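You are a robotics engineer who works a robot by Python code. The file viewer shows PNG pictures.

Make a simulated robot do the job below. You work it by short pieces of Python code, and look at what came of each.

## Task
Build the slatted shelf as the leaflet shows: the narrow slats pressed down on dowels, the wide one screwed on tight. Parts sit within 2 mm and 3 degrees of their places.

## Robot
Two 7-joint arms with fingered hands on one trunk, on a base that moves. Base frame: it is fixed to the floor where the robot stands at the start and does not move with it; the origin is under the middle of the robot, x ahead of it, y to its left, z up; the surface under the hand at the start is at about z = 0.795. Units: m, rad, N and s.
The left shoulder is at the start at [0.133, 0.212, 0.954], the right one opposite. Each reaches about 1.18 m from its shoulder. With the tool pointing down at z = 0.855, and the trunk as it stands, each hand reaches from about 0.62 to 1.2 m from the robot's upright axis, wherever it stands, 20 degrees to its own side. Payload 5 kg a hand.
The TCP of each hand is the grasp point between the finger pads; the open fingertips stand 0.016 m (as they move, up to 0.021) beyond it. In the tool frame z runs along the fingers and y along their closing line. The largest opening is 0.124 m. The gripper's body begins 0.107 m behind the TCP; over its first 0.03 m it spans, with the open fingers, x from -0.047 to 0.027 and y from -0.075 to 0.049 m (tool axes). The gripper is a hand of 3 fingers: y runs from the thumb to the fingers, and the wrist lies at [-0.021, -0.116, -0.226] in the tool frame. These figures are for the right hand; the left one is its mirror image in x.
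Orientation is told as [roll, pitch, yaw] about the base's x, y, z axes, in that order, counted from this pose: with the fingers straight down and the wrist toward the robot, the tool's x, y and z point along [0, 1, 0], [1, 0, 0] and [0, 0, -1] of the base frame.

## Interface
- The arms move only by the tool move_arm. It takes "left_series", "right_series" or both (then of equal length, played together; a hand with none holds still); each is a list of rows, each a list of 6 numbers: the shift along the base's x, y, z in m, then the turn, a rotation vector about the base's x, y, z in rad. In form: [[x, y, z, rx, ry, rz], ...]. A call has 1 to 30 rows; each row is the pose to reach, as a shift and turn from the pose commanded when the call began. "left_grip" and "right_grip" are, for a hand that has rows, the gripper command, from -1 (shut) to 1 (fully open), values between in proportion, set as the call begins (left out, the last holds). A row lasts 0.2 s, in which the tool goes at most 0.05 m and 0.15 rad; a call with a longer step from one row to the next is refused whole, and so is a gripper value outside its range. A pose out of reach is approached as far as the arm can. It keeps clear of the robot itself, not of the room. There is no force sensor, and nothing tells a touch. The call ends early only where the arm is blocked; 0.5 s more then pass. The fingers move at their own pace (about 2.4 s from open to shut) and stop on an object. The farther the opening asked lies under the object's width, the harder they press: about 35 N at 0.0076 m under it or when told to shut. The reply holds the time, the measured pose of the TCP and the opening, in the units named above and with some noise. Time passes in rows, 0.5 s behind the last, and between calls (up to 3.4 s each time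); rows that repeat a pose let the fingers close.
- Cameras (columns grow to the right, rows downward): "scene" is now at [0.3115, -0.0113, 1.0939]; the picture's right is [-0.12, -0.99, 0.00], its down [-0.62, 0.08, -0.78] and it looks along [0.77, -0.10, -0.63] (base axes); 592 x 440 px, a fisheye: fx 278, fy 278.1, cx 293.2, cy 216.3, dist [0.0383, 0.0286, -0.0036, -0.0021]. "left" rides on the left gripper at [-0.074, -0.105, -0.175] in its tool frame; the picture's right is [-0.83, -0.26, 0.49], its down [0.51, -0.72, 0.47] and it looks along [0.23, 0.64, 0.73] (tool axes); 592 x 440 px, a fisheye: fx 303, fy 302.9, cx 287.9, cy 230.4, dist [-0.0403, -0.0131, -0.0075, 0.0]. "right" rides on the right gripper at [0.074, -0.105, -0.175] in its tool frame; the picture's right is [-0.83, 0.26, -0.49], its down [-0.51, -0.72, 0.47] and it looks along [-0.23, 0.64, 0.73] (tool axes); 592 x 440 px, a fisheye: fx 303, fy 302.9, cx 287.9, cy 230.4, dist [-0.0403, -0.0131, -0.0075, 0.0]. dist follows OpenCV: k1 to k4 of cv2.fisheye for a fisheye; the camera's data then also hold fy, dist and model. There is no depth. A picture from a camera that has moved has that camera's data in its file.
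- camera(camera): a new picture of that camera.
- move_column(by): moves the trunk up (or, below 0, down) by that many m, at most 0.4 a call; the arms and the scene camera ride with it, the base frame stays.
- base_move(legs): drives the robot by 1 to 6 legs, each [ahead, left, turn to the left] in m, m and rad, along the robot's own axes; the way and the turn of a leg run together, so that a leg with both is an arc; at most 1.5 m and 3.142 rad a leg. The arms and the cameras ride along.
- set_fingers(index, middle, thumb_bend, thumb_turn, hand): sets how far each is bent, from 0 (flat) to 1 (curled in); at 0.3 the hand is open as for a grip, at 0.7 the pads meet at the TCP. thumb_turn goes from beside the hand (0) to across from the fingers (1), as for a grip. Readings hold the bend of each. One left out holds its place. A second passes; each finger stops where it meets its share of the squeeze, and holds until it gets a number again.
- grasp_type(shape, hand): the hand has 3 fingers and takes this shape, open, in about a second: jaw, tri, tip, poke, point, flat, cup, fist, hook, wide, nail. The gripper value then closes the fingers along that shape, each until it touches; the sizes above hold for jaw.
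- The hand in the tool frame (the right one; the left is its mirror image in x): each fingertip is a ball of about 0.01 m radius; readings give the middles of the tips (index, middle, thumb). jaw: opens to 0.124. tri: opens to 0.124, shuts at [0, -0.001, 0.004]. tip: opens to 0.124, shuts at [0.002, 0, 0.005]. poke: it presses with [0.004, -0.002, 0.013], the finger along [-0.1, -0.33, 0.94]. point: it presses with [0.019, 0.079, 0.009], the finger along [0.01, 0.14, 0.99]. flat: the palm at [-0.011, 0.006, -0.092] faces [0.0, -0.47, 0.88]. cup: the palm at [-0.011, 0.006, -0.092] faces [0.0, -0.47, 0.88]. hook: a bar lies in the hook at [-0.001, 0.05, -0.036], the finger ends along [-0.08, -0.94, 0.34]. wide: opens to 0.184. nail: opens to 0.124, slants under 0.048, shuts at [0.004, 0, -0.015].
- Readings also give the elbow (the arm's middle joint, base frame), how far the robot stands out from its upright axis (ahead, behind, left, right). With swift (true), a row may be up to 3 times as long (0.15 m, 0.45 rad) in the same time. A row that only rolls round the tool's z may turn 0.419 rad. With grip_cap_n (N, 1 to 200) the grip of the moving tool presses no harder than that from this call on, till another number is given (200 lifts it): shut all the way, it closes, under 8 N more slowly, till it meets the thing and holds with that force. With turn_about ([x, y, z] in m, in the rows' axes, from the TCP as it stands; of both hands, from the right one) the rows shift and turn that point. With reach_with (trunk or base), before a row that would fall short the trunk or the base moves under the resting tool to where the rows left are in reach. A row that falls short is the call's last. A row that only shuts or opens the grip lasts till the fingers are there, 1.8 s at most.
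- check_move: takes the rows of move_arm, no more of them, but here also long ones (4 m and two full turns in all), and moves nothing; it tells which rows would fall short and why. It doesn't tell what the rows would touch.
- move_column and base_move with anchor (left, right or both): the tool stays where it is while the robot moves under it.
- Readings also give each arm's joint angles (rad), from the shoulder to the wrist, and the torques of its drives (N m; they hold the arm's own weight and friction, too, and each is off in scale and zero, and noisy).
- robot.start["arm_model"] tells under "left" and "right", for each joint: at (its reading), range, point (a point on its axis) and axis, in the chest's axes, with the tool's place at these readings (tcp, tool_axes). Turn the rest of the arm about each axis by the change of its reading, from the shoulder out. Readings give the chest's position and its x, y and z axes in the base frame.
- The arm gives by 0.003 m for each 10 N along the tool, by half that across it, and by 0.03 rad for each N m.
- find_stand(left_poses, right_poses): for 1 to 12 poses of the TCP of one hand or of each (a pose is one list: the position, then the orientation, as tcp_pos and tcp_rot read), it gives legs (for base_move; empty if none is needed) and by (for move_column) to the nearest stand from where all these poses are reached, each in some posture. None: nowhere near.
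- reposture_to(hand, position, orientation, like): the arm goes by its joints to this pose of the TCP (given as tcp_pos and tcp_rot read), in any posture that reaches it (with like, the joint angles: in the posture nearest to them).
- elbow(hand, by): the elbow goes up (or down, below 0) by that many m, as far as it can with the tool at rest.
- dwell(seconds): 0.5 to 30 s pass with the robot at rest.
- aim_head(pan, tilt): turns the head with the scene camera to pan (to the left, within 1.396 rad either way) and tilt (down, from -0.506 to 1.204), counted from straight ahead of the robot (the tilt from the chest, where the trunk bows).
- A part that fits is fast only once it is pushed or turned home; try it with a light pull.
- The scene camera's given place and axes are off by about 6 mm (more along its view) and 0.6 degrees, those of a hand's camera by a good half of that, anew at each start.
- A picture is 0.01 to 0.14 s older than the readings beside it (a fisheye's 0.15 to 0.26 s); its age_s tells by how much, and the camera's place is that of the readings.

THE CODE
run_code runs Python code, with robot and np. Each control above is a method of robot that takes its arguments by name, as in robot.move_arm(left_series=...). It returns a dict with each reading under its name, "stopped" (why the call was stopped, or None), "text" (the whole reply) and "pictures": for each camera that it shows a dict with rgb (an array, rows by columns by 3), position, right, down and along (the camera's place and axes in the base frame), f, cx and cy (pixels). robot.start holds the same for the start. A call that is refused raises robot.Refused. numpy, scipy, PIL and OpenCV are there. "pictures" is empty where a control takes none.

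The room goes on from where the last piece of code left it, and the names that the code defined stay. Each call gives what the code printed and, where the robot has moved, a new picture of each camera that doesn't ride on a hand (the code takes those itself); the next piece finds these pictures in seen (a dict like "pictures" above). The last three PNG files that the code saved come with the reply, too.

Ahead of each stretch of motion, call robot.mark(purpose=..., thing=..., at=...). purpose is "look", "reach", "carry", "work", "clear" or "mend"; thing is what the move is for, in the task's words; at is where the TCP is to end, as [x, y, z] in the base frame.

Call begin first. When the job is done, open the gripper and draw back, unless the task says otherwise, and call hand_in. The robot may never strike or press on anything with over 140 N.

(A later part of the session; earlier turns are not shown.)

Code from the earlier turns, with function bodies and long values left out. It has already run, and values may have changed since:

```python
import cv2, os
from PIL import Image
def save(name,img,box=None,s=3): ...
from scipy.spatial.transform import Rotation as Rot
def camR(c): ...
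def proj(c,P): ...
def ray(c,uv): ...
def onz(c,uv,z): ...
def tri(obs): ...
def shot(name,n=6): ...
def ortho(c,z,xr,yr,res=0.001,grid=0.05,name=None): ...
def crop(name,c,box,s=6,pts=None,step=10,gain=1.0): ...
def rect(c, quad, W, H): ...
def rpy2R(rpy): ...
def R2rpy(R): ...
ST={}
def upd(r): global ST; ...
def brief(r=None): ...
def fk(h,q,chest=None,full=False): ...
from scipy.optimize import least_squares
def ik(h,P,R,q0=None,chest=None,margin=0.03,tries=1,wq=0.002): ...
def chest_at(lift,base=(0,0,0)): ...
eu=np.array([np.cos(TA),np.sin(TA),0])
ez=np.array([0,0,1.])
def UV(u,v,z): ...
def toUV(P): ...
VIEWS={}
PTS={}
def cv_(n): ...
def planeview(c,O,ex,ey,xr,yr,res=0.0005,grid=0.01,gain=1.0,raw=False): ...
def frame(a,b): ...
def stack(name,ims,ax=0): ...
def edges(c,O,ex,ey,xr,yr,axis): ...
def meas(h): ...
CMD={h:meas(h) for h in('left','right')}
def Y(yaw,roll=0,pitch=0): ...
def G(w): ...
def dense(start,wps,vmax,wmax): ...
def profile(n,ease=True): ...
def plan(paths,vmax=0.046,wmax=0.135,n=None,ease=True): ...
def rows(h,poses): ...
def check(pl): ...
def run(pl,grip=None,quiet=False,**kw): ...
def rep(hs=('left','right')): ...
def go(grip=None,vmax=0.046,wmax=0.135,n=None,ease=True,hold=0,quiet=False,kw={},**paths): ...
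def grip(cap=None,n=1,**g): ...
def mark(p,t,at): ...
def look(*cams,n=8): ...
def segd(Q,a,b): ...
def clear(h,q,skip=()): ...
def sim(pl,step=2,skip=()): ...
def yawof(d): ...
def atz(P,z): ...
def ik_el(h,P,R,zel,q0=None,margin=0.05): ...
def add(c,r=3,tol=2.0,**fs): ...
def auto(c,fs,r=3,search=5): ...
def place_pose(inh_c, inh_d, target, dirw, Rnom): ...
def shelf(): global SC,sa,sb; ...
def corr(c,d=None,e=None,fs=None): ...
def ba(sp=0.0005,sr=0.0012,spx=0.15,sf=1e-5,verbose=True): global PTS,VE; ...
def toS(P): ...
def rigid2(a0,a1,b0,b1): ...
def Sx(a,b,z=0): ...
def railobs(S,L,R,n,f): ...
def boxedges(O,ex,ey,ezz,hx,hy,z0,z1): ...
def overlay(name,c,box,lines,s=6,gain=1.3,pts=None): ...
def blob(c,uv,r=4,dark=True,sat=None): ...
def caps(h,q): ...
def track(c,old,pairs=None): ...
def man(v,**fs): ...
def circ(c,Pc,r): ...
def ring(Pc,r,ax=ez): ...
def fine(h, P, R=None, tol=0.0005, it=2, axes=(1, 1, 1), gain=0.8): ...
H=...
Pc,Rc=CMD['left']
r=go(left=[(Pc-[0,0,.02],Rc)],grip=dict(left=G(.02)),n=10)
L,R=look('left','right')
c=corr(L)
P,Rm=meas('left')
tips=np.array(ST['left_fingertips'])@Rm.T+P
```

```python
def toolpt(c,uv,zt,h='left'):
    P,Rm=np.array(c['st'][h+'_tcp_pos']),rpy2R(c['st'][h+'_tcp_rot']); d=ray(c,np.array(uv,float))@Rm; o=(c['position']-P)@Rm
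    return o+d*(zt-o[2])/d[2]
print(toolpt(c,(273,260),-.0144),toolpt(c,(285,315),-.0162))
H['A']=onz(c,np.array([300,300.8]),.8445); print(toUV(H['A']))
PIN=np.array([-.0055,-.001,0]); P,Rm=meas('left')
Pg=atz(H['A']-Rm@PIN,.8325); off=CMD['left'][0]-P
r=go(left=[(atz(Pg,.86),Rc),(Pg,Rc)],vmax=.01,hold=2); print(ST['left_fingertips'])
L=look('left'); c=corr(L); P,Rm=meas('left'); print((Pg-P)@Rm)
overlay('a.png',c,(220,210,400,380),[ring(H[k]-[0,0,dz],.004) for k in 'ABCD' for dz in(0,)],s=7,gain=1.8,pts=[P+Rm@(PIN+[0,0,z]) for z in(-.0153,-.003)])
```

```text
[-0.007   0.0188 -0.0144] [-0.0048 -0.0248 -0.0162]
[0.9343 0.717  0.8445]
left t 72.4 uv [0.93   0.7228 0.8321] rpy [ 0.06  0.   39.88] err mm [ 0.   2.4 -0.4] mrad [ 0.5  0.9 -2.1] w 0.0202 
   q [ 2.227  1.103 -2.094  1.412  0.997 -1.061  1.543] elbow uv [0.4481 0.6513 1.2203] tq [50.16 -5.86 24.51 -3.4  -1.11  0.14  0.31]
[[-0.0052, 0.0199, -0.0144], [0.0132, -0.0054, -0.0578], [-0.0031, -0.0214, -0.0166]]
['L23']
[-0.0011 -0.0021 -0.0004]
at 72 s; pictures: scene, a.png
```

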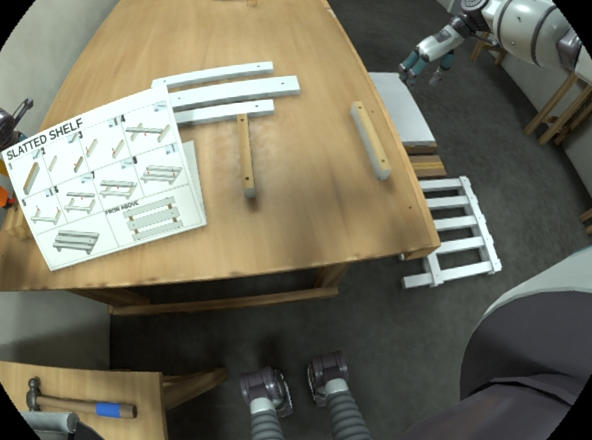

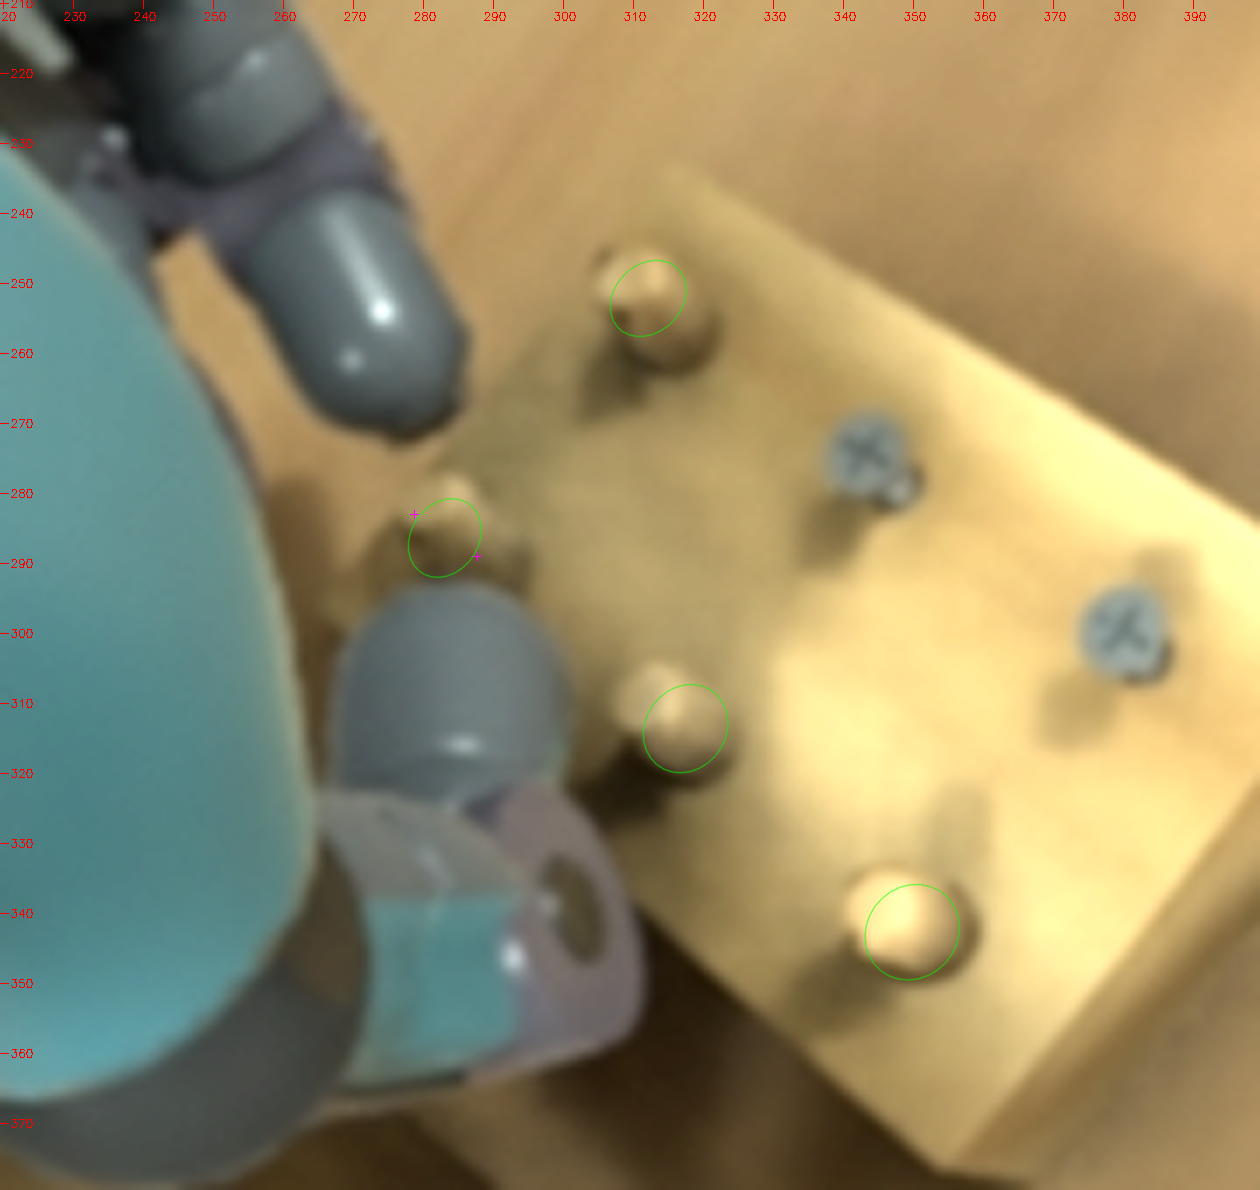

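```python
t=toolpt(c,(283,283),-.0124); print(t)
e=(t-PIN)*[1,1,0]; print('pic err',e,'read err',(Pg-P)@Rm)
ee=0.5*(Rm@e+(Pg-P)*[1,1,0])
r=go(left=[(CMD['left'][0]+ee+[0,0,-.003],Rc)],n=2,hold=2); print(ST['left_fingertips'])
L=look('left'); c=corr(L); P,Rm=meas('left'); print((Pg-P)@Rm)
overlay('a.png',c,(220,210,400,380),[ring(H[k]-[0,0,dz],.004) for k in 'ABCD' for dz in(0,)],s=7,gain=1.8,pts=[P+Rm@(PIN+[0,0,z]) for z in(-.0153,-.003)])
```

```text
[-0.0073 -0.0008 -0.0124]
pic err [-0.0018  0.0002 -0.    ] read err [-0.0011 -0.0021 -0.0004]
left t 73.3 uv [0.9308 0.7175 0.8298] rpy [ 0.06  0.   39.88] err mm [ 0.  -1.4  0.3] mrad [ 0.5  0.9 -2.1] w 0.0202 
   q [ 2.231  1.096 -2.112  1.414  0.997 -1.054  1.559] elbow uv [0.4484 0.6531 1.2218] tq [50.64 -6.15 24.97 -3.5  -1.12  0.07  0.36]
[[-0.0052, 0.0199, -0.0144], [0.0132, -0.0054, -0.0578], [-0.0031, -0.0214, -0.0166]]
['L24']
[ 0.0021  0.0022 -0.0027]
at 73 s; pictures: scene, a.png
```

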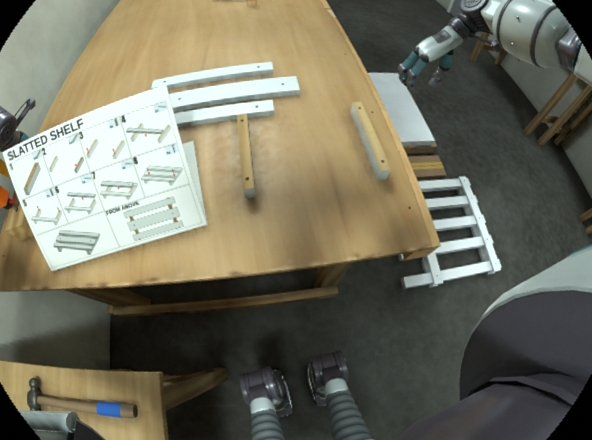

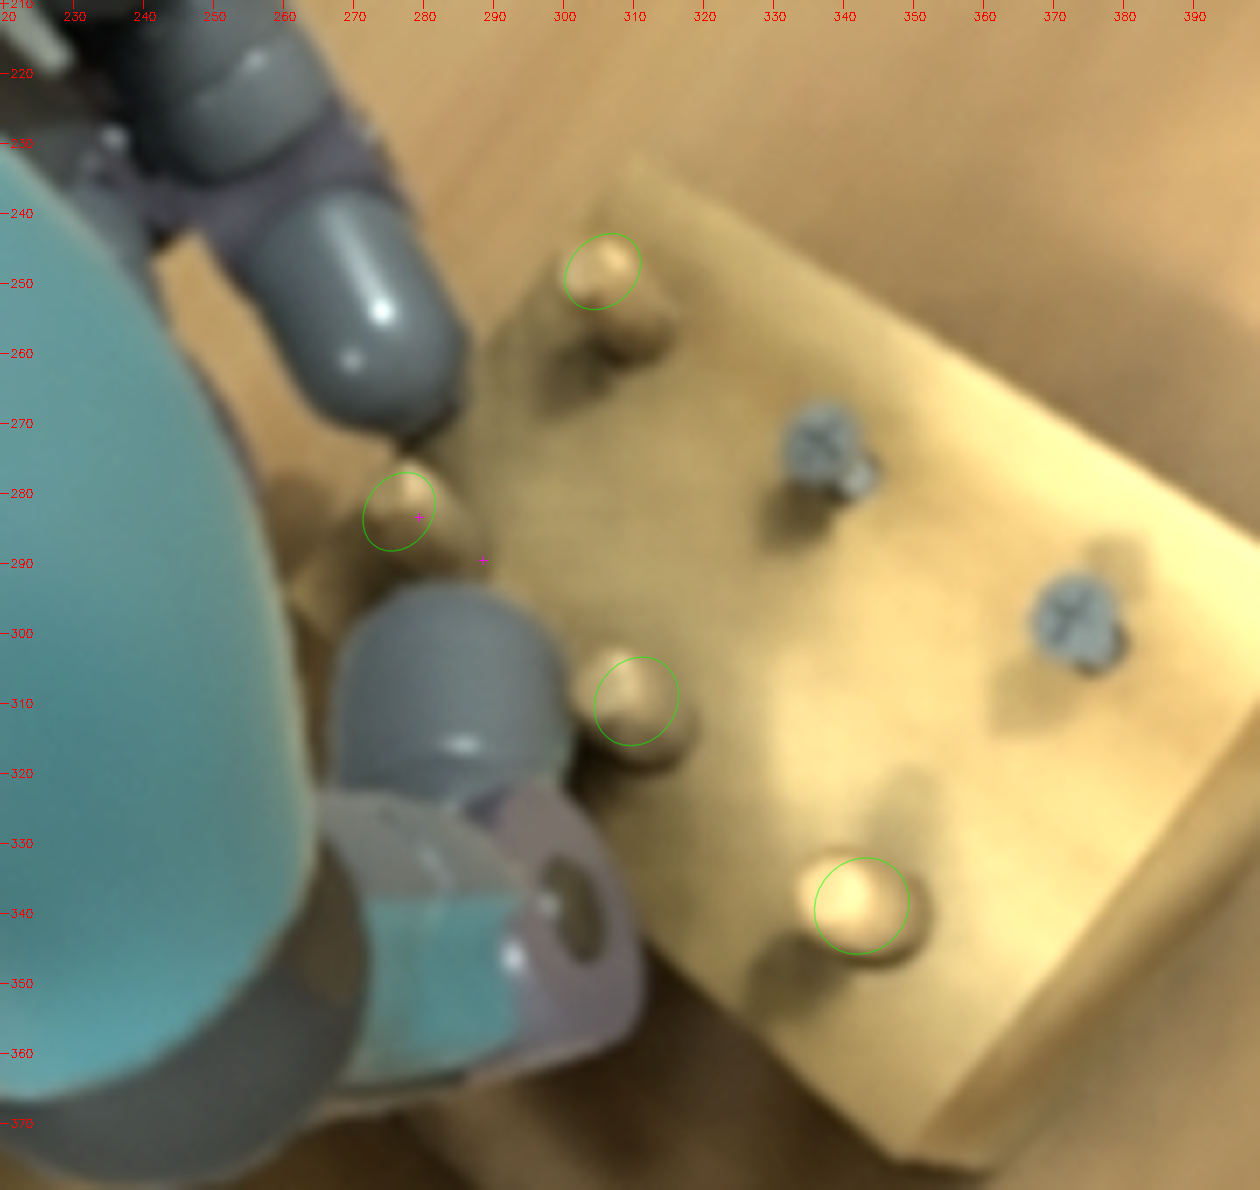

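```python
for i in range(3):
    r=upd(robot.dwell(seconds=0.5)); P,Rm=meas('left'); print(ST['clock'],np.round(toUV(P-CMD['left'][0])*1000,1),ST['left_tcp_rot'],ST['left_joint torques'][:3],ST['chest position'],ST['robot x, y, heading'])
L=look('left'); c=corr(L)
overlay('a.png',c,(220,210,400,380),[ring(H[k]-[0,0,dz],.004) for k in 'ABCD' for dz in(0,)],s=7,gain=1.8,pts=[P+Rm@(PIN+[0,0,z]) for z in(-.0153,-.003)])
```

```text
73.8 [ 0.1 -1.3  0.5] [0.001, 0.0, 0.696] [49.64, -6.14, 24.26] [0.2431, -0.0965, 1.2155] [0.1837, -0.0805, -0.259]
74.3 [-0.  -1.2  0.5] [0.001, 0.0, 0.696] [49.49, -6.63, 24.45] [0.2431, -0.0965, 1.2155] [0.1837, -0.0805, -0.259]
74.8 [-0.  -1.2  0.5] [0.001, 0.0, 0.696] [49.7, -6.67, 24.45] [0.2431, -0.0964, 1.2155] [0.1837, -0.0805, -0.259]
['L25']
at 75 s; pictures: scene, a.png
```

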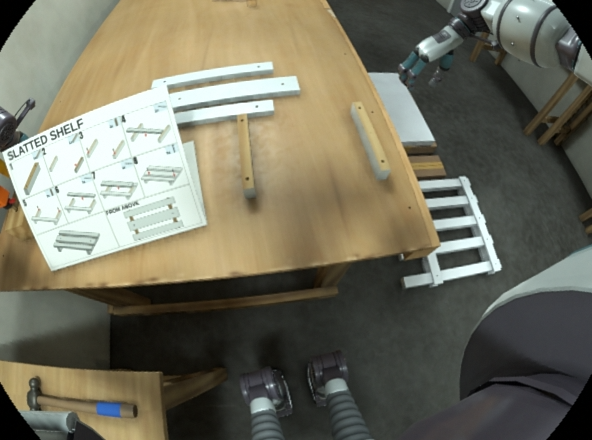

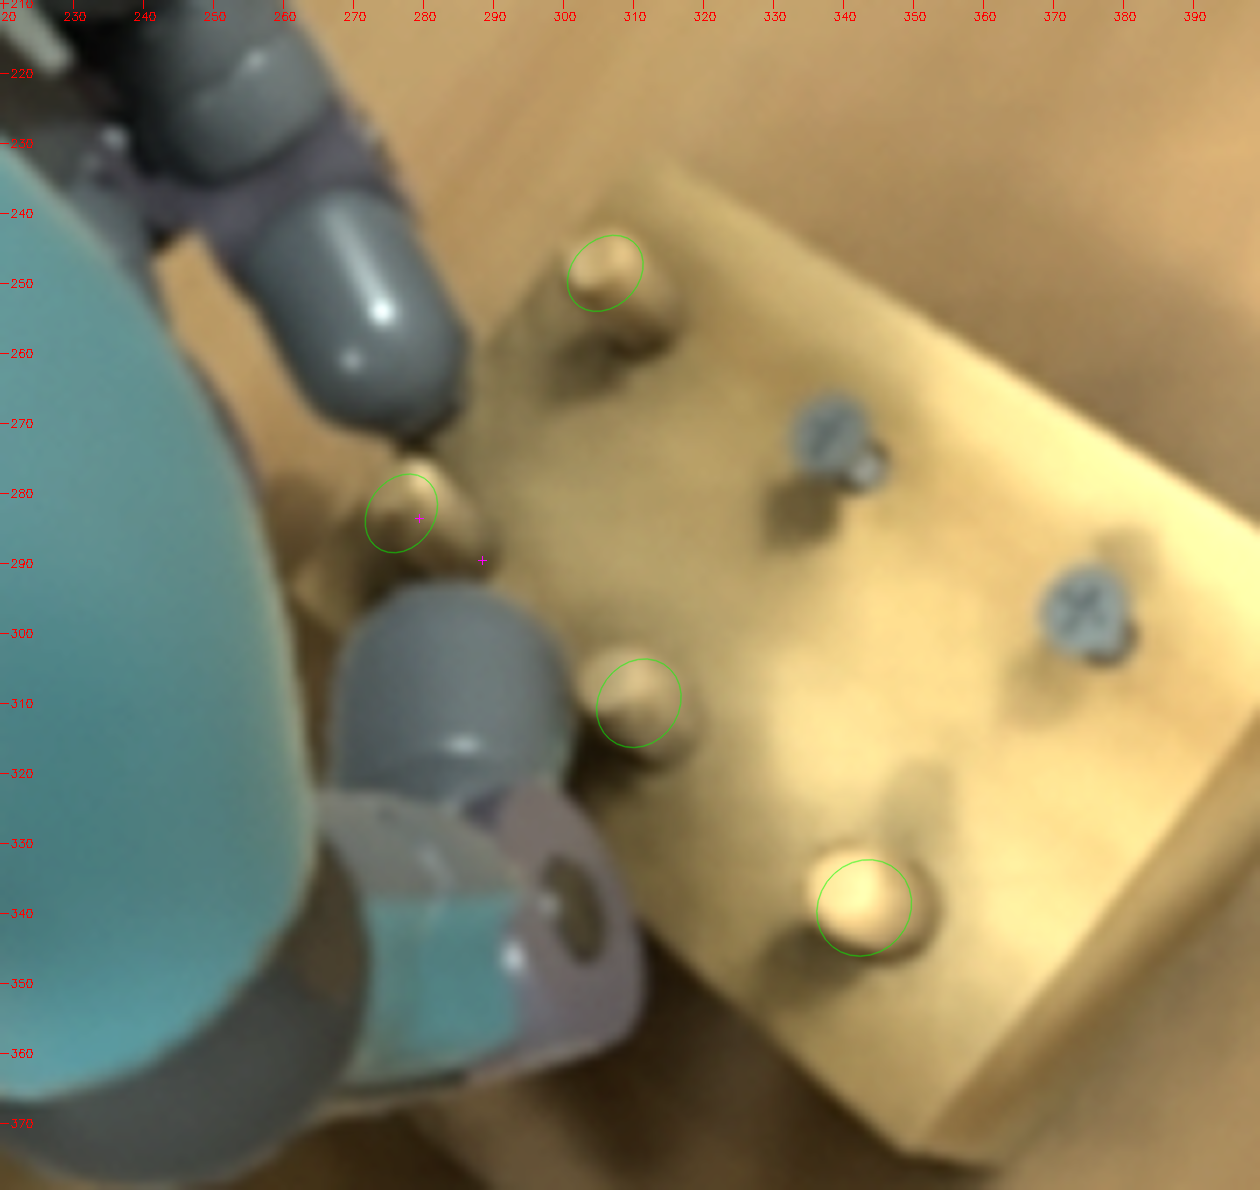

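```python
r=go(left=[(CMD['left'][0]+[0,0,-.002]+Rm@[0,.001,0],Rc)],n=1)
r=grip(cap=8,left=-1); print(ST['left_fingertips'],ST['left_bend'])
L=look('left'); c=corr(L); P,Rm=meas('left')
overlay('a.png',c,(220,210,400,380),[ring(H[k]-[0,0,dz],.004) for k in 'ABCD' for dz in(0,)],s=7,gain=1.8)
```

```text
left t 75.4 uv [0.9327 0.7186 0.8267] rpy [ 0.06  0.   39.88] err mm [ 1.5 -1.2 -0.8] mrad [ 0.5  0.9 -2.1] w 0.0202 
   q [ 2.225  1.093 -2.11   1.407  0.997 -1.051  1.557] elbow uv [0.452  0.6525 1.2215] tq [50.85 -6.27 24.28 -3.66 -1.12  0.15  0.32]
left t 76.7 uv [0.9326 0.719  0.827 ] rpy [ 0.06  0.   39.88] err mm [ 1.3 -0.8 -0.5] mrad [ 0.5  0.9 -2.1] w 0.0031 
   q [ 2.225  1.093 -2.11   1.407  0.997 -1.051  1.557] elbow uv [0.4479 0.65   1.2195] tq [49.39 -7.01 24.21 -3.75 -1.07  0.3   0.36]
[[-0.0061, 0.01, -0.0134], [0.013, -0.0038, -0.0585], [-0.0028, -0.0138, -0.0172]] [0.75, 0.94, 0.5, 1.0]
['L26']
at 78 s; pictures: scene, a.png
```

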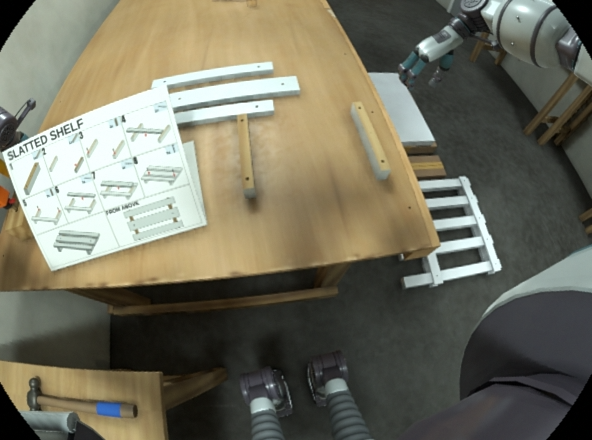

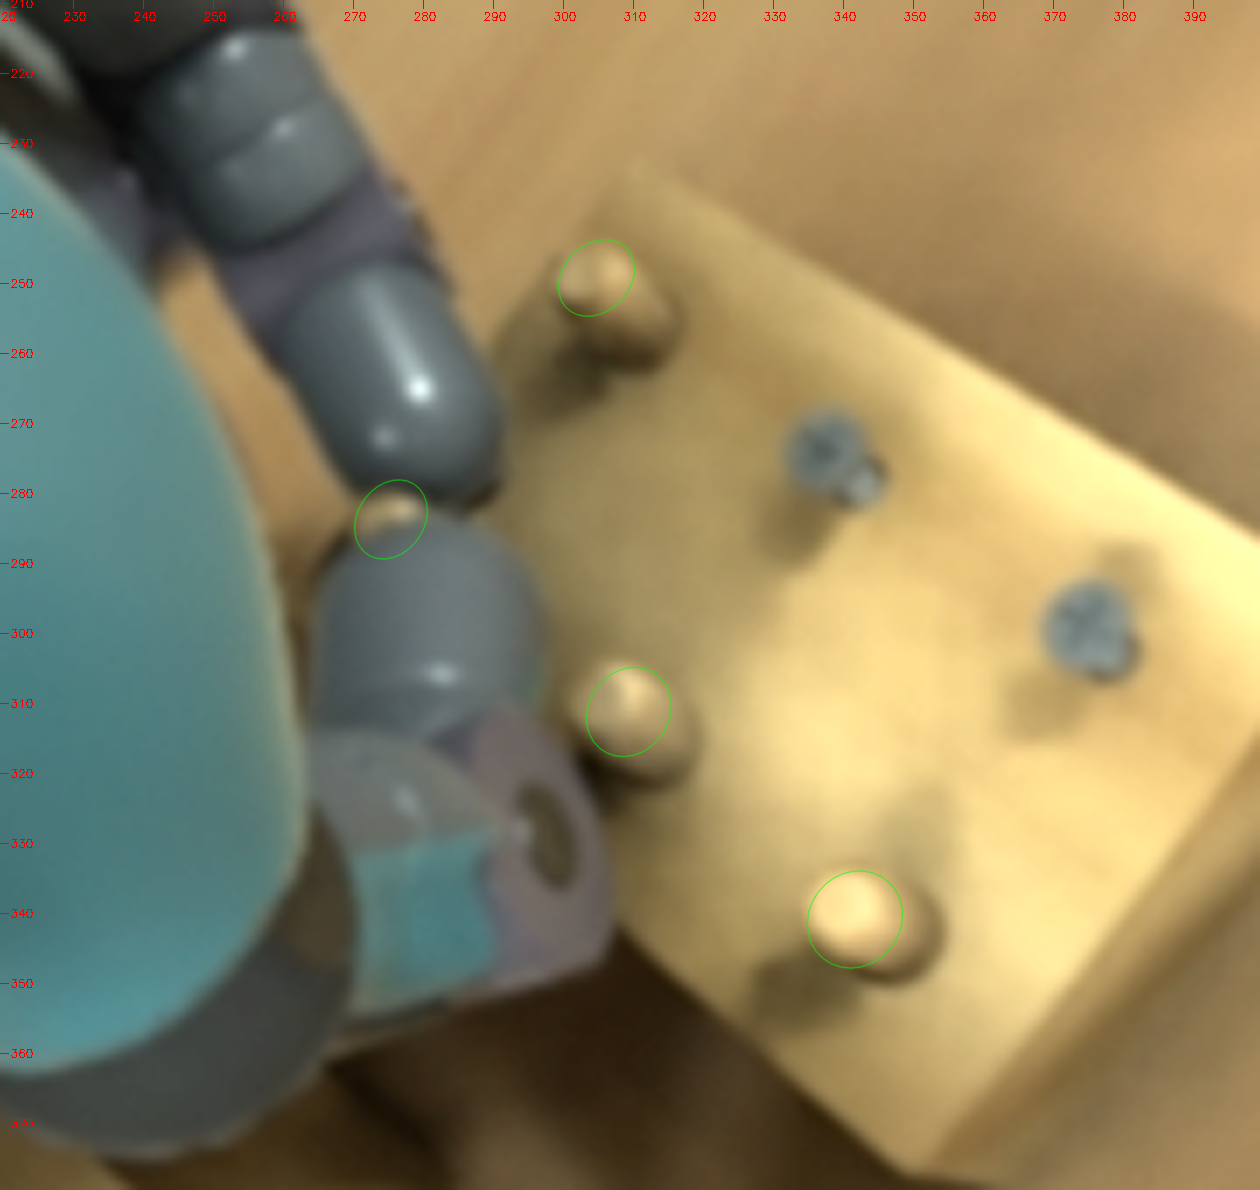

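```python
mark('carry','dowel',PTS['bN']+[0,0,.01])
r=go(left=[(CMD['left'][0]+[0,0,.04],Rc)],vmax=.008,hold=1); print(ST['left_fingertips'])
L,R=look('left','right'); c=corr(L); P,Rm=meas('left')
overlay('a.png',c,(220,210,400,380),[ring(H[k]-[0,0,dz],.004) for k in 'ABCD' for dz in(0.014,)],s=7,gain=1.6)
crop('b.png',R,(355,15,405,75),14,gain=2)
```

```text
left t 79.7 uv [0.9322 0.7213 0.8677] rpy [ 0.06  0.   39.88] err mm [0.9 1.5 0.2] mrad [ 0.5  0.9 -2.1] w 0.0013 
   q [ 2.269  1.117 -2.073  1.433  1.014 -1.11   1.504] elbow uv [0.4397 0.6585 1.2319] tq [48.51 -8.57 25.05 -3.57 -1.13  0.23  0.37]
[[-0.0054, 0.009, -0.0141], [0.0119, -0.0041, -0.0677], [-0.0027, -0.0131, -0.0161]]
['L27', 'R27']
at 80 s; pictures: scene, a.png, b.png
```

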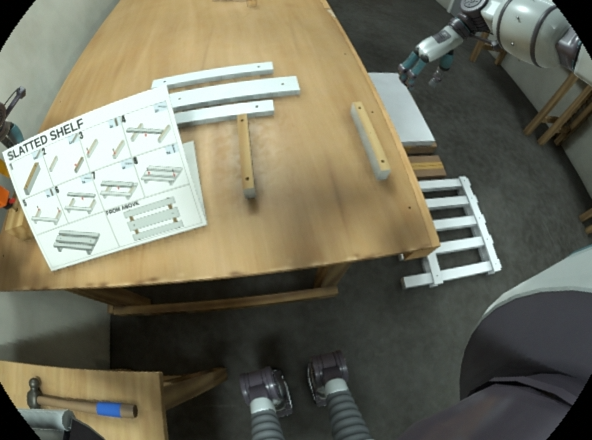

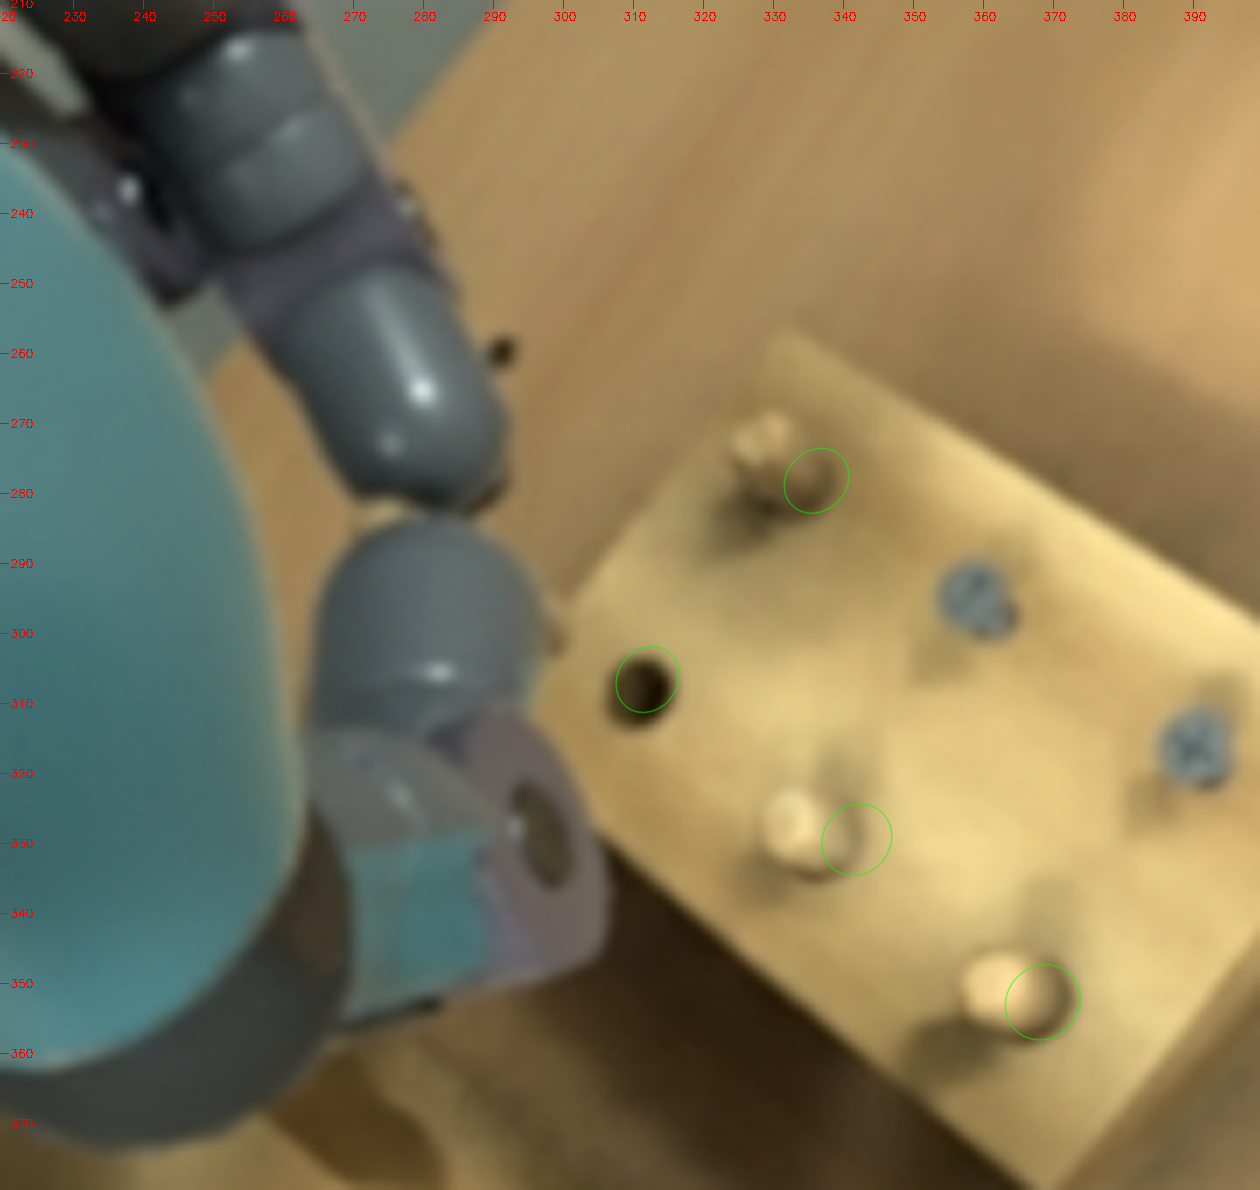

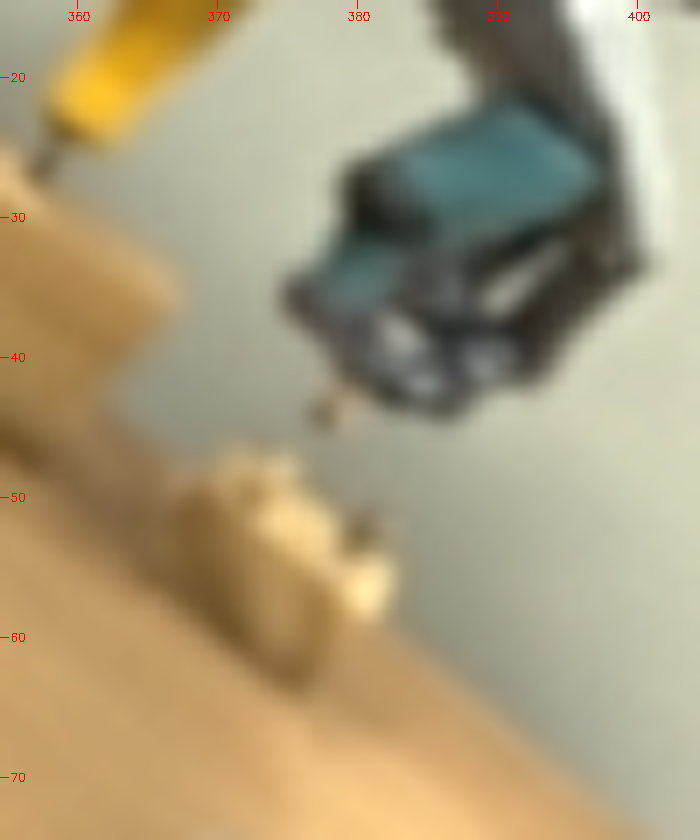

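```python
Rd=Y(-25); DW=np.array([-.005,-.002,.013])   # guessed dowel tip in tool frame
Pt=PTS['bN']+[0,0,.015]-Rd@DW
P0=CMD['left'][0]
wps=[(atz(P0,.97)+.01*eu,Y(38)),(UV(1.0,.5,1.07),Y(15)),(UV(.97,.12,1.06),Y(-15)),(UV(.80,-.2,.96),Y(-25)),(Pt+[0,0,.03],Rd),(Pt,Rd)]
pl=plan(dict(left=wps)); print(len(pl['left'])); sim(pl); check(pl)
```

```text
29
left ['55 hand/ye', '81 thumb/ye', '129 thumb/le', '139 thumb/le', '136 thumb/le', '119 thumb/le', '95 thumb/le', '78 thumb/le', '118 thumb/le', '184 thumb/le', '248 fing/le', '259 fore/le', '256 elb/le', '220 elb/le', '211 elb/le'] 
  q [ 2.2204 -0.1167 -1.9228  1.8868  0.9476 -1.3959  1.9875] elbow [0.7292 0.1823 1.255 ]
every row is in reach
left fingertips at the last pose, as now bent (base frame): [[0.62, -0.525, 0.877], [0.616, -0.503, 0.931], [0.602, -0.513, 0.879]]
at 80 s; pictures: scene
```

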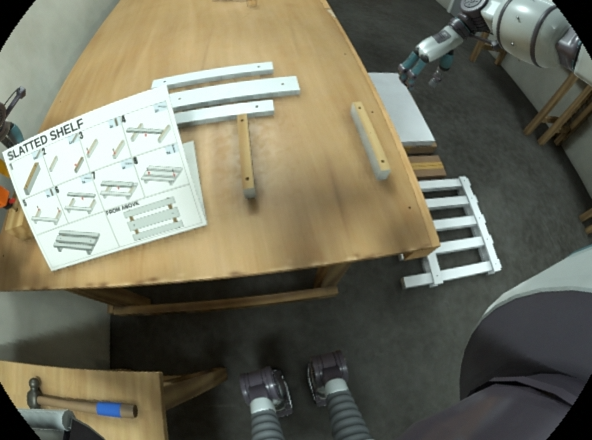

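```python
r=go(left=wps,hold=1); print(ST['left_fingertips'])
S,L,R=look('scene','left','right'); save('R.png',R,s=2)
P,Rm=meas('left')
def around(c,Pw,h=25): 
    u,v=np.round(proj(cv_(c),Pw)).astype(int); u=int(np.clip(u,h,592-h)); v=int(np.clip(v,h,440-h)); return (u-h,v-h,u+h,v+h)
def trio(name,cs,Pw,lines=[],hs=None,pts=None,size=600,gain=None):
    ims=[]
    for c in cs:
        d=np.linalg.norm(cv_(c)['position']-Pw); h=int(np.clip((hs or 0.03)/d*300,12,60)); box=around(c,Pw,h); s=size//(2*h)
        g=gain or min(3,200/np.percentile(c['rgb'][box[1]:box[3],box[0]:box[2]],97))
        im=overlay(None,cv_(c),box,lines,s=s,gain=g,pts=pts); o=np.zeros((size,size,3),np.uint8); o[:im.shape[0],:im.shape[1]]=im; ims.append(o)
    Image.fromarray(np.concatenate(ims,1)).save(name)
trio('a.png',[S,L,R],PTS['bN']+[0,0,.018],pts=[PTS['bN']])
```

```text
left t 86.2 uv [ 0.7615 -0.2475  0.8627] rpy [ -0.06   0.   -24.98] err mm [-1.7 -0.   0. ] mrad [-1.   0.1  0.3] w 0.0 
   q [ 1.984 -0.054 -1.744  1.89   0.791 -1.599  1.819] elbow uv [0.7303 0.2104 1.1503] tq [51.28 -2.81 26.    1.95 -1.37 -0.09  0.35]
[[-0.0054, 0.009, -0.0141], [0.0113, -0.0043, -0.0694], [-0.0027, -0.0131, -0.0161]]
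['S28', 'L28', 'R28']
at 86 s; pictures: scene, R.png, a.png
```

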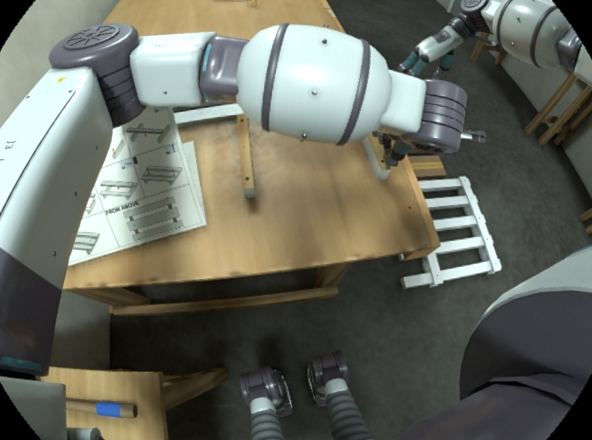

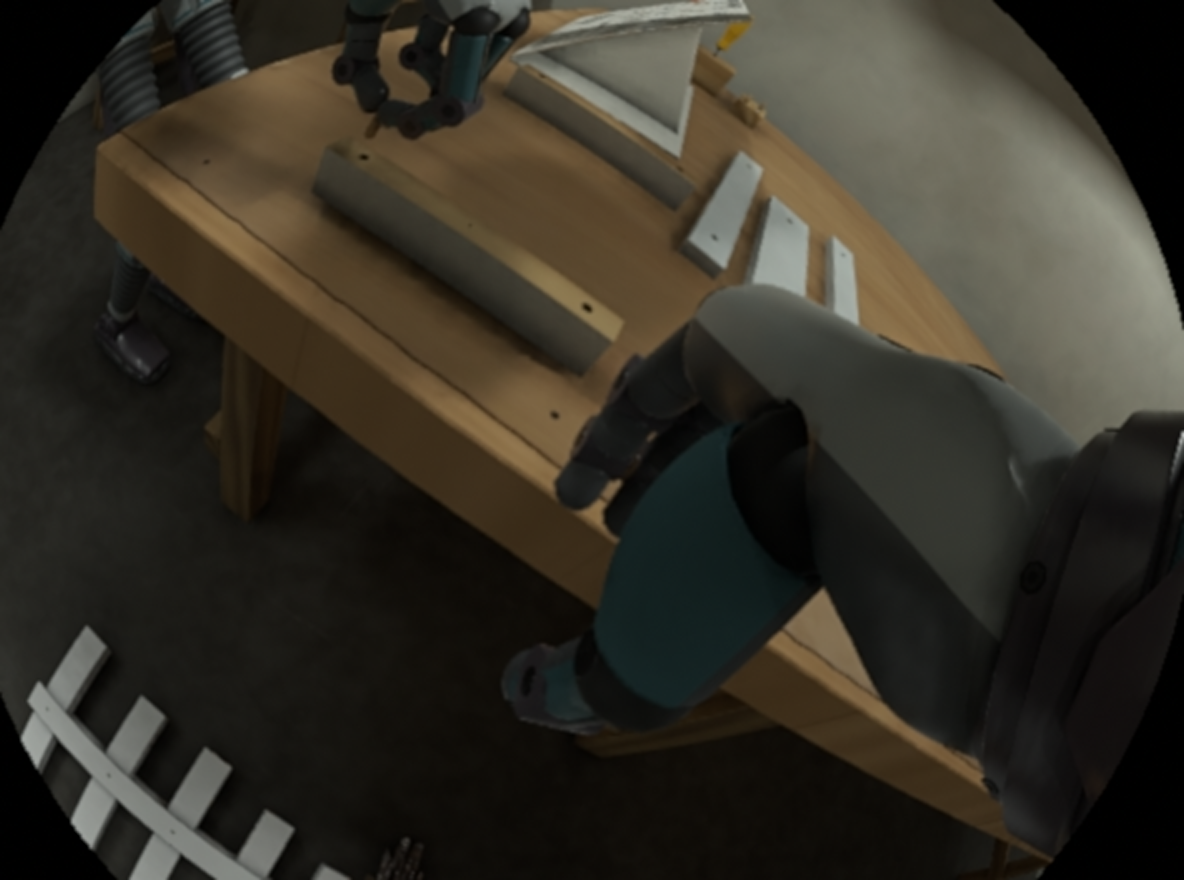

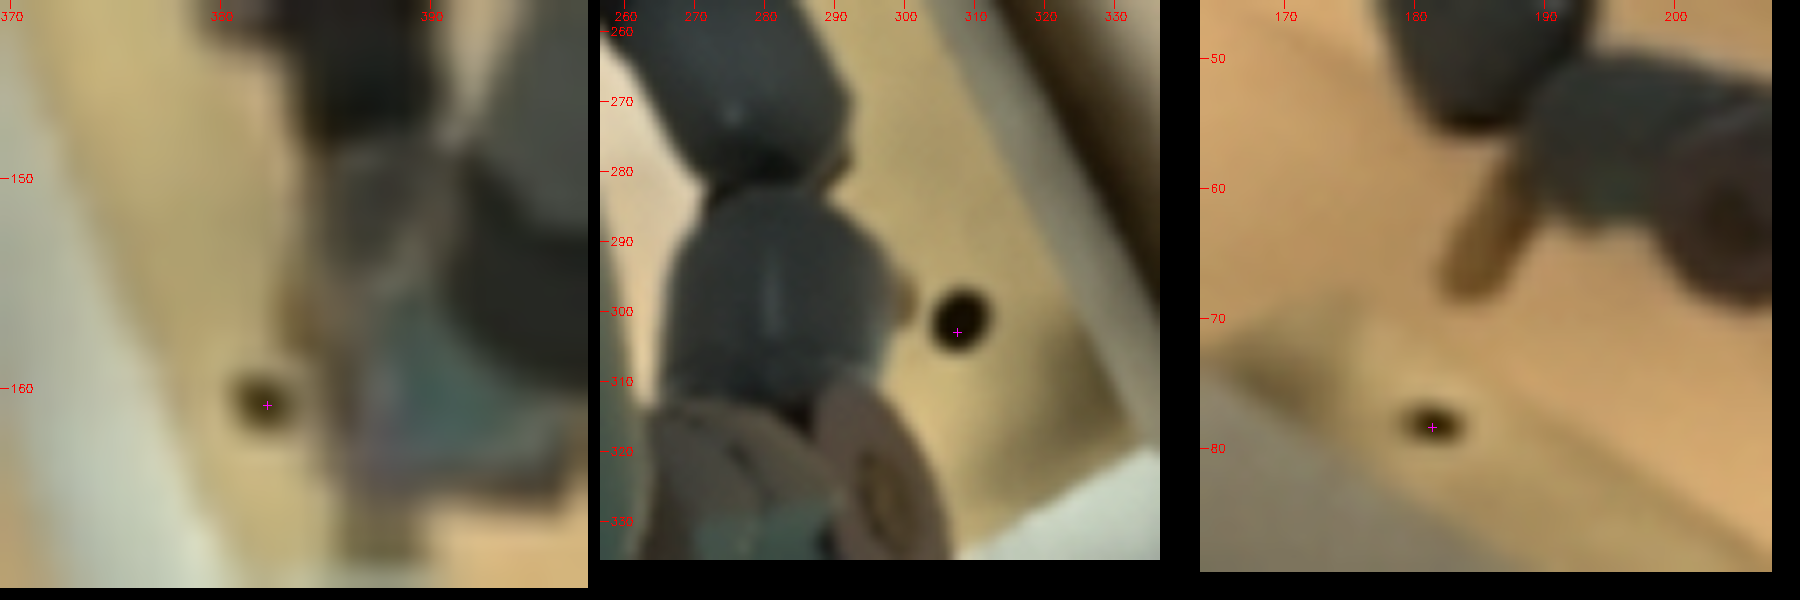

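```python
def reg(c,Pw,r):
    # shift the view so that a known hole falls on its blob
    cc=dict(cv_(c)); p=proj(cc,Pw); g=c['f32'].mean(2); dog=cv2.GaussianBlur(g,(0,0),r*1.3)-cv2.GaussianBlur(g,(0,0),r*0.4)
    u,v=np.round(p).astype(int); s=int(r); w=dog[v-s:v+s+1,u-s:u+s+1]; i,j=np.unravel_index(w.argmax(),w.shape)
    b=blob(c,(u-s+j,v-s+i),r); print('reg',c['name'],np.round(b-p,2))
    ax=np.cross(ray(cc,b),ray(cc,p)); Q=Rot.from_rotvec(ax).as_matrix()
    for k in('right','down','along'): cc[k]=Q@cc[k]
    return cc
def cyl(c,a,b,r):
    ax=(b-a)/np.linalg.norm(b-a); n=np.cross(ax,a-c['position']); n/=np.linalg.norm(n); t=np.linspace(0,1,8)[:,None]
    return [ring(a,r,ax),ring(b,r,ax),a+t*(b-a)+r*n,a+t*(b-a)-r*n]
def trio2(name,cs,Pw,fn=lambda c:[],hs=0.025,pts=None,size=600):
    ims=[]
    for c in cs:
        d=np.linalg.norm(c['position']-Pw); h=int(np.clip(hs/d*300,12,75)); u,v=np.round(proj(c,Pw)).astype(int); u=int(np.clip(u,h,592-h)); v=int(np.clip(v,h,440-h)); box=(u-h,v-h,u+h,v+h); s=size//(2*h)
        g=min(3.5,215/np.percentile(c['rgb'][box[1]:box[3],box[0]:box[2]],97))
        im=overlay(None,c,box,fn(c),s=s,gain=g,pts=pts); o=np.zeros((size,size,3),np.uint8); o[:im.shape[0],:im.shape[1]]=im; ims.append(o)
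    Image.fromarray(np.concatenate(ims,1)).save(name)
cS,cL,cR=reg(S,PTS['bN'],3),reg(L,PTS['bN'],6),reg(R,PTS['bN'],4)
tip,e=tri([(cL,(297.8,297.5)),(cR,(184.2,66.6))]); print(toS(tip)-toS(PTS['bN']),e,(tip-P)@Rm)
def fitaxis(tip,cL,top_uv,cR,up_uv,Ld=0.03):
    def f(x):
        ax=np.r_[x,1]; ax/=np.linalg.norm(ax); a=proj(cR,tip); b=proj(cR,tip+0.012*ax); d=(b-a)/np.linalg.norm(b-a); w=np.array(up_uv)-a
        return np.r_[proj(cL,tip+Ld*ax)-top_uv,2*(d[0]*w[1]-d[1]*w[0])]
    s=least_squares(f,[0,0]); ax=np.r_[s.x,1]; return ax/np.linalg.norm(ax),s.fun
for Ld in(.025,.03,.035):
    ax,e=fitaxis(tip,cL,(276,283.5),cR,(187.7,59.5),Ld); print(Ld,np.rad2deg(-ax@Rm),e)
ax,e=fitaxis(tip,cL,(276,283.5),cR,(187.7,59.5),.03)
trio2('a.png',[cS,cL,cR],PTS['bN']+[0,0,.02],lambda c:cyl(c,tip,tip+.03*ax,.0035)+[ring(PTS['bN'],.0035)])
trio2('b.png',[cS,cL,cR],PTS['bN']+[0,0,.02],lambda c:[np.array([tip,tip+[0,0,.03]])])
```

```text
reg S28 [ 1.9  -0.62]
reg L28 [ 0.53 -1.73]
reg R28 [-0.09 -0.2 ]
[-2.48  0.59 17.85] [array([0.3, 0.1]), array([ 0.2, -0.1])] [-0.0045 -0.0029  0.0102]
0.025 [-5.1031 -7.2171 56.6099] [ 0.8807  0.6682 -1.7106]
0.03 [-0.9013 -1.316  57.2736] [-0.1806 -0.1244  0.4496]
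0.035 [ 2.3072  3.4162 57.1473] [-0.719  -0.4474  2.2072]
at 86 s; pictures: a.png, b.png
```

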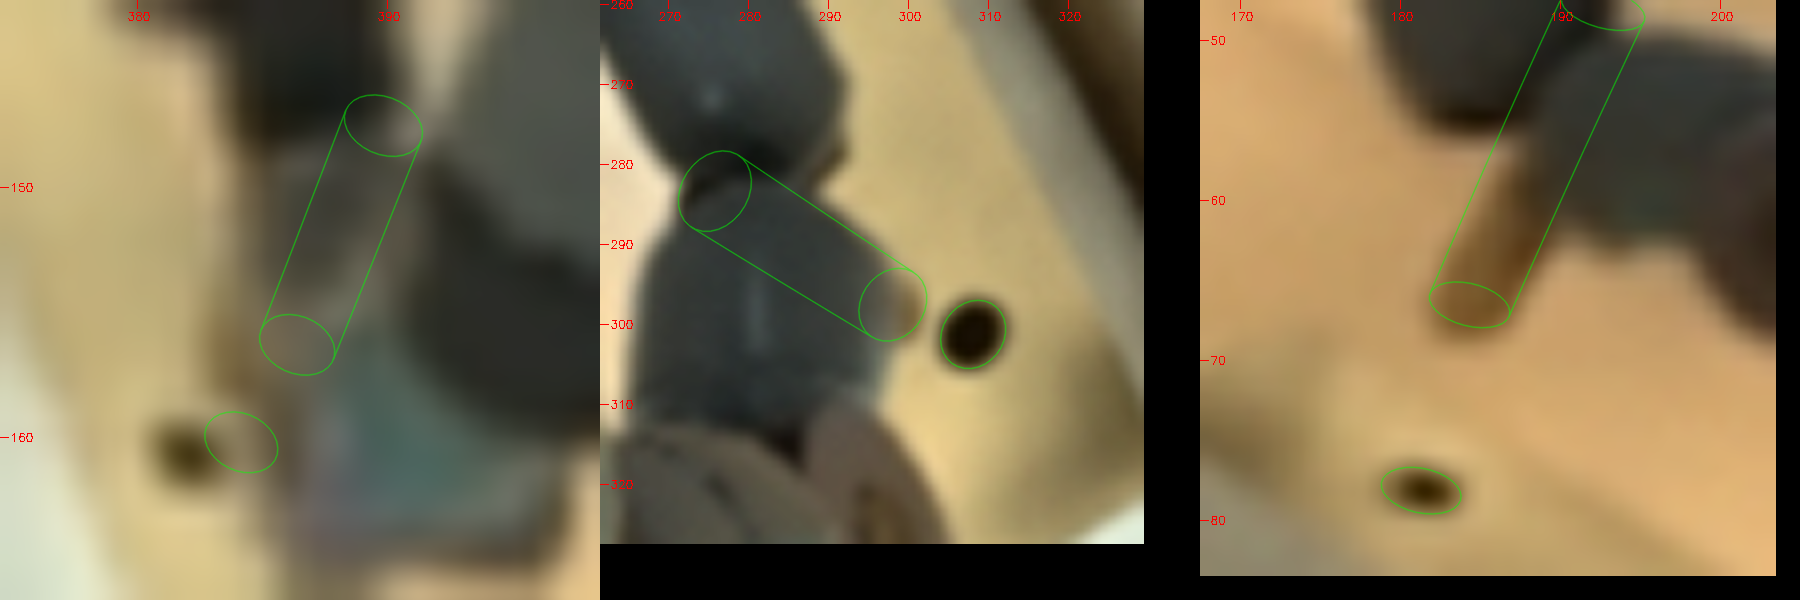

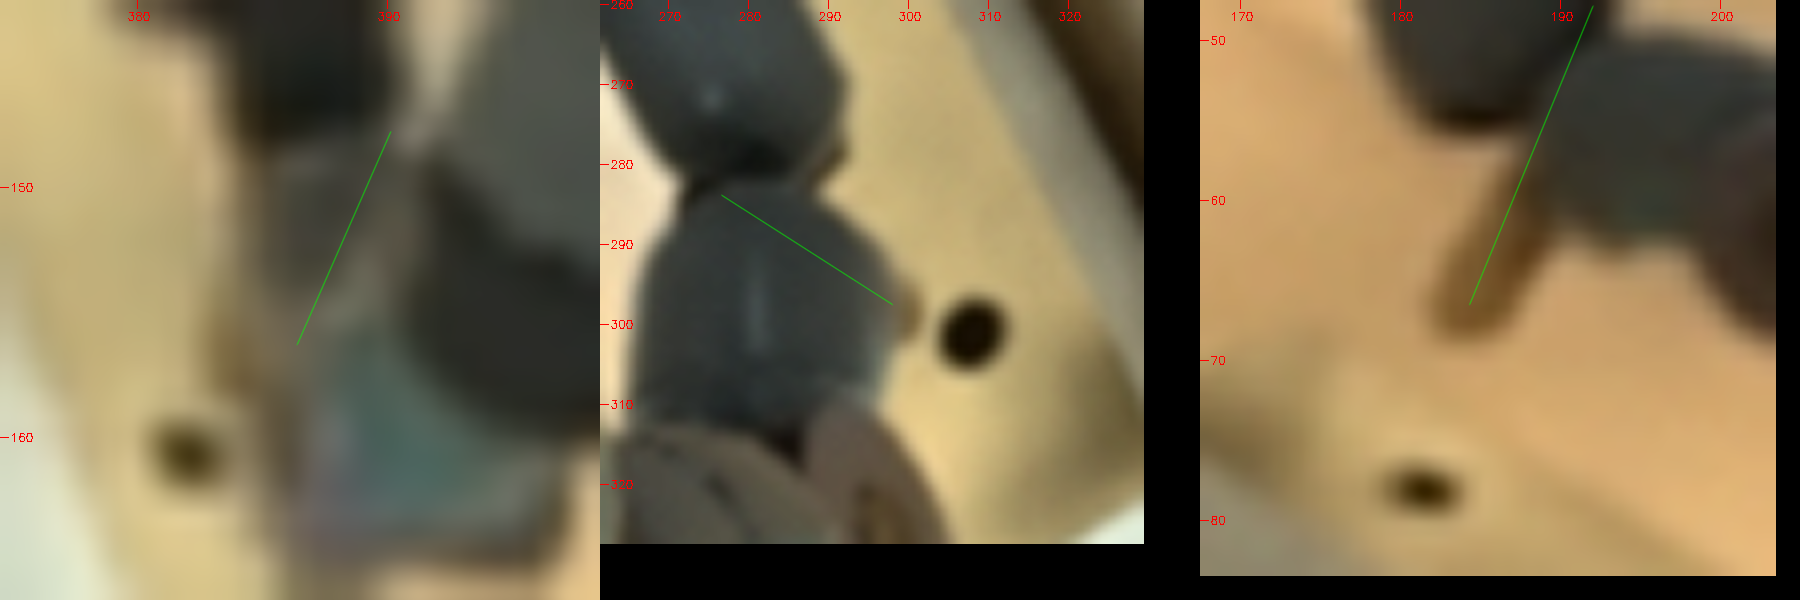

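```python
tip,e=tri([(cL,(297.5,298)),(cR,(184.1,67.0))]); TIP=(tip-P)@Rm; print(TIP,toS(tip)-toS(PTS['bN']))
Pin=P+(PTS['bN']-tip)  # TCP with tip at hole mouth
def moveto(h,P,n=None,vmax=.008,hold=0,quiet=True,R=None,carry=1.0,**k):
    off=(CMD[h][0]-meas(h)[0])*carry
    return go(**{h:[(P+off,CMD[h][1] if R is None else R)]},n=n,vmax=vmax,hold=hold,quiet=quiet,**k)
def err(h,P): return np.round((toS(meas(h)[0])-toS(P)),2)
mark('work','dowel',Pin-[0,0,.012])
r=moveto('left',Pin+[0,0,.003],carry=0.3,hold=1); print(err('left',Pin))
for i in range(2):
    if np.linalg.norm(err('left',Pin)[:2])>0.45: r=moveto('left',Pin+[0,0,.003],n=1,hold=1); print(err('left',Pin))
S,L,R=look('scene','left','right'); P,Rm=meas('left')
def same(c,ref,c0):
    # give a static camera's new picture the pose of an earlier registered one
    o=dict(ref); o['rgb']=c['rgb']; o['f32']=c['f32']; return o
def follow(c,ref,c0):
    # carry an earlier registration over to a new picture
    o=dict(corr(c)); o0=corr(c0); Q=camR(ref)@camR(o0).T
    for k in('right','down','along'): o[k]=Q@o[k]
    o['position']=o['position']+ref['position']-o0['position']; return o
cL2=follow(L,cL,VIEWS['L28']); cR2=follow(R,cR,VIEWS['R28']); tp=P+Rm@TIP
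trio2('a.png',[cv_(S),cL2,cR2],PTS['bN']+[0,0,.008],lambda c:cyl(c,tp,tp+.03*ez,.0038)+[ring(PTS['bN'],.004)],hs=.02)
trio2('b.png',[cv_(S),cL2,cR2],PTS['bN']+[0,0,.008],hs=.02)
```

```text
[-0.0041 -0.0029  0.0109] [-2.46  1.02 17.13]
[-0.81 -0.3   2.13]
[0.51 1.03 4.33]
[ 0.39 -1.56  2.93]
['S29', 'L29', 'R29']
at 89 s; pictures: scene, a.png, b.png
```

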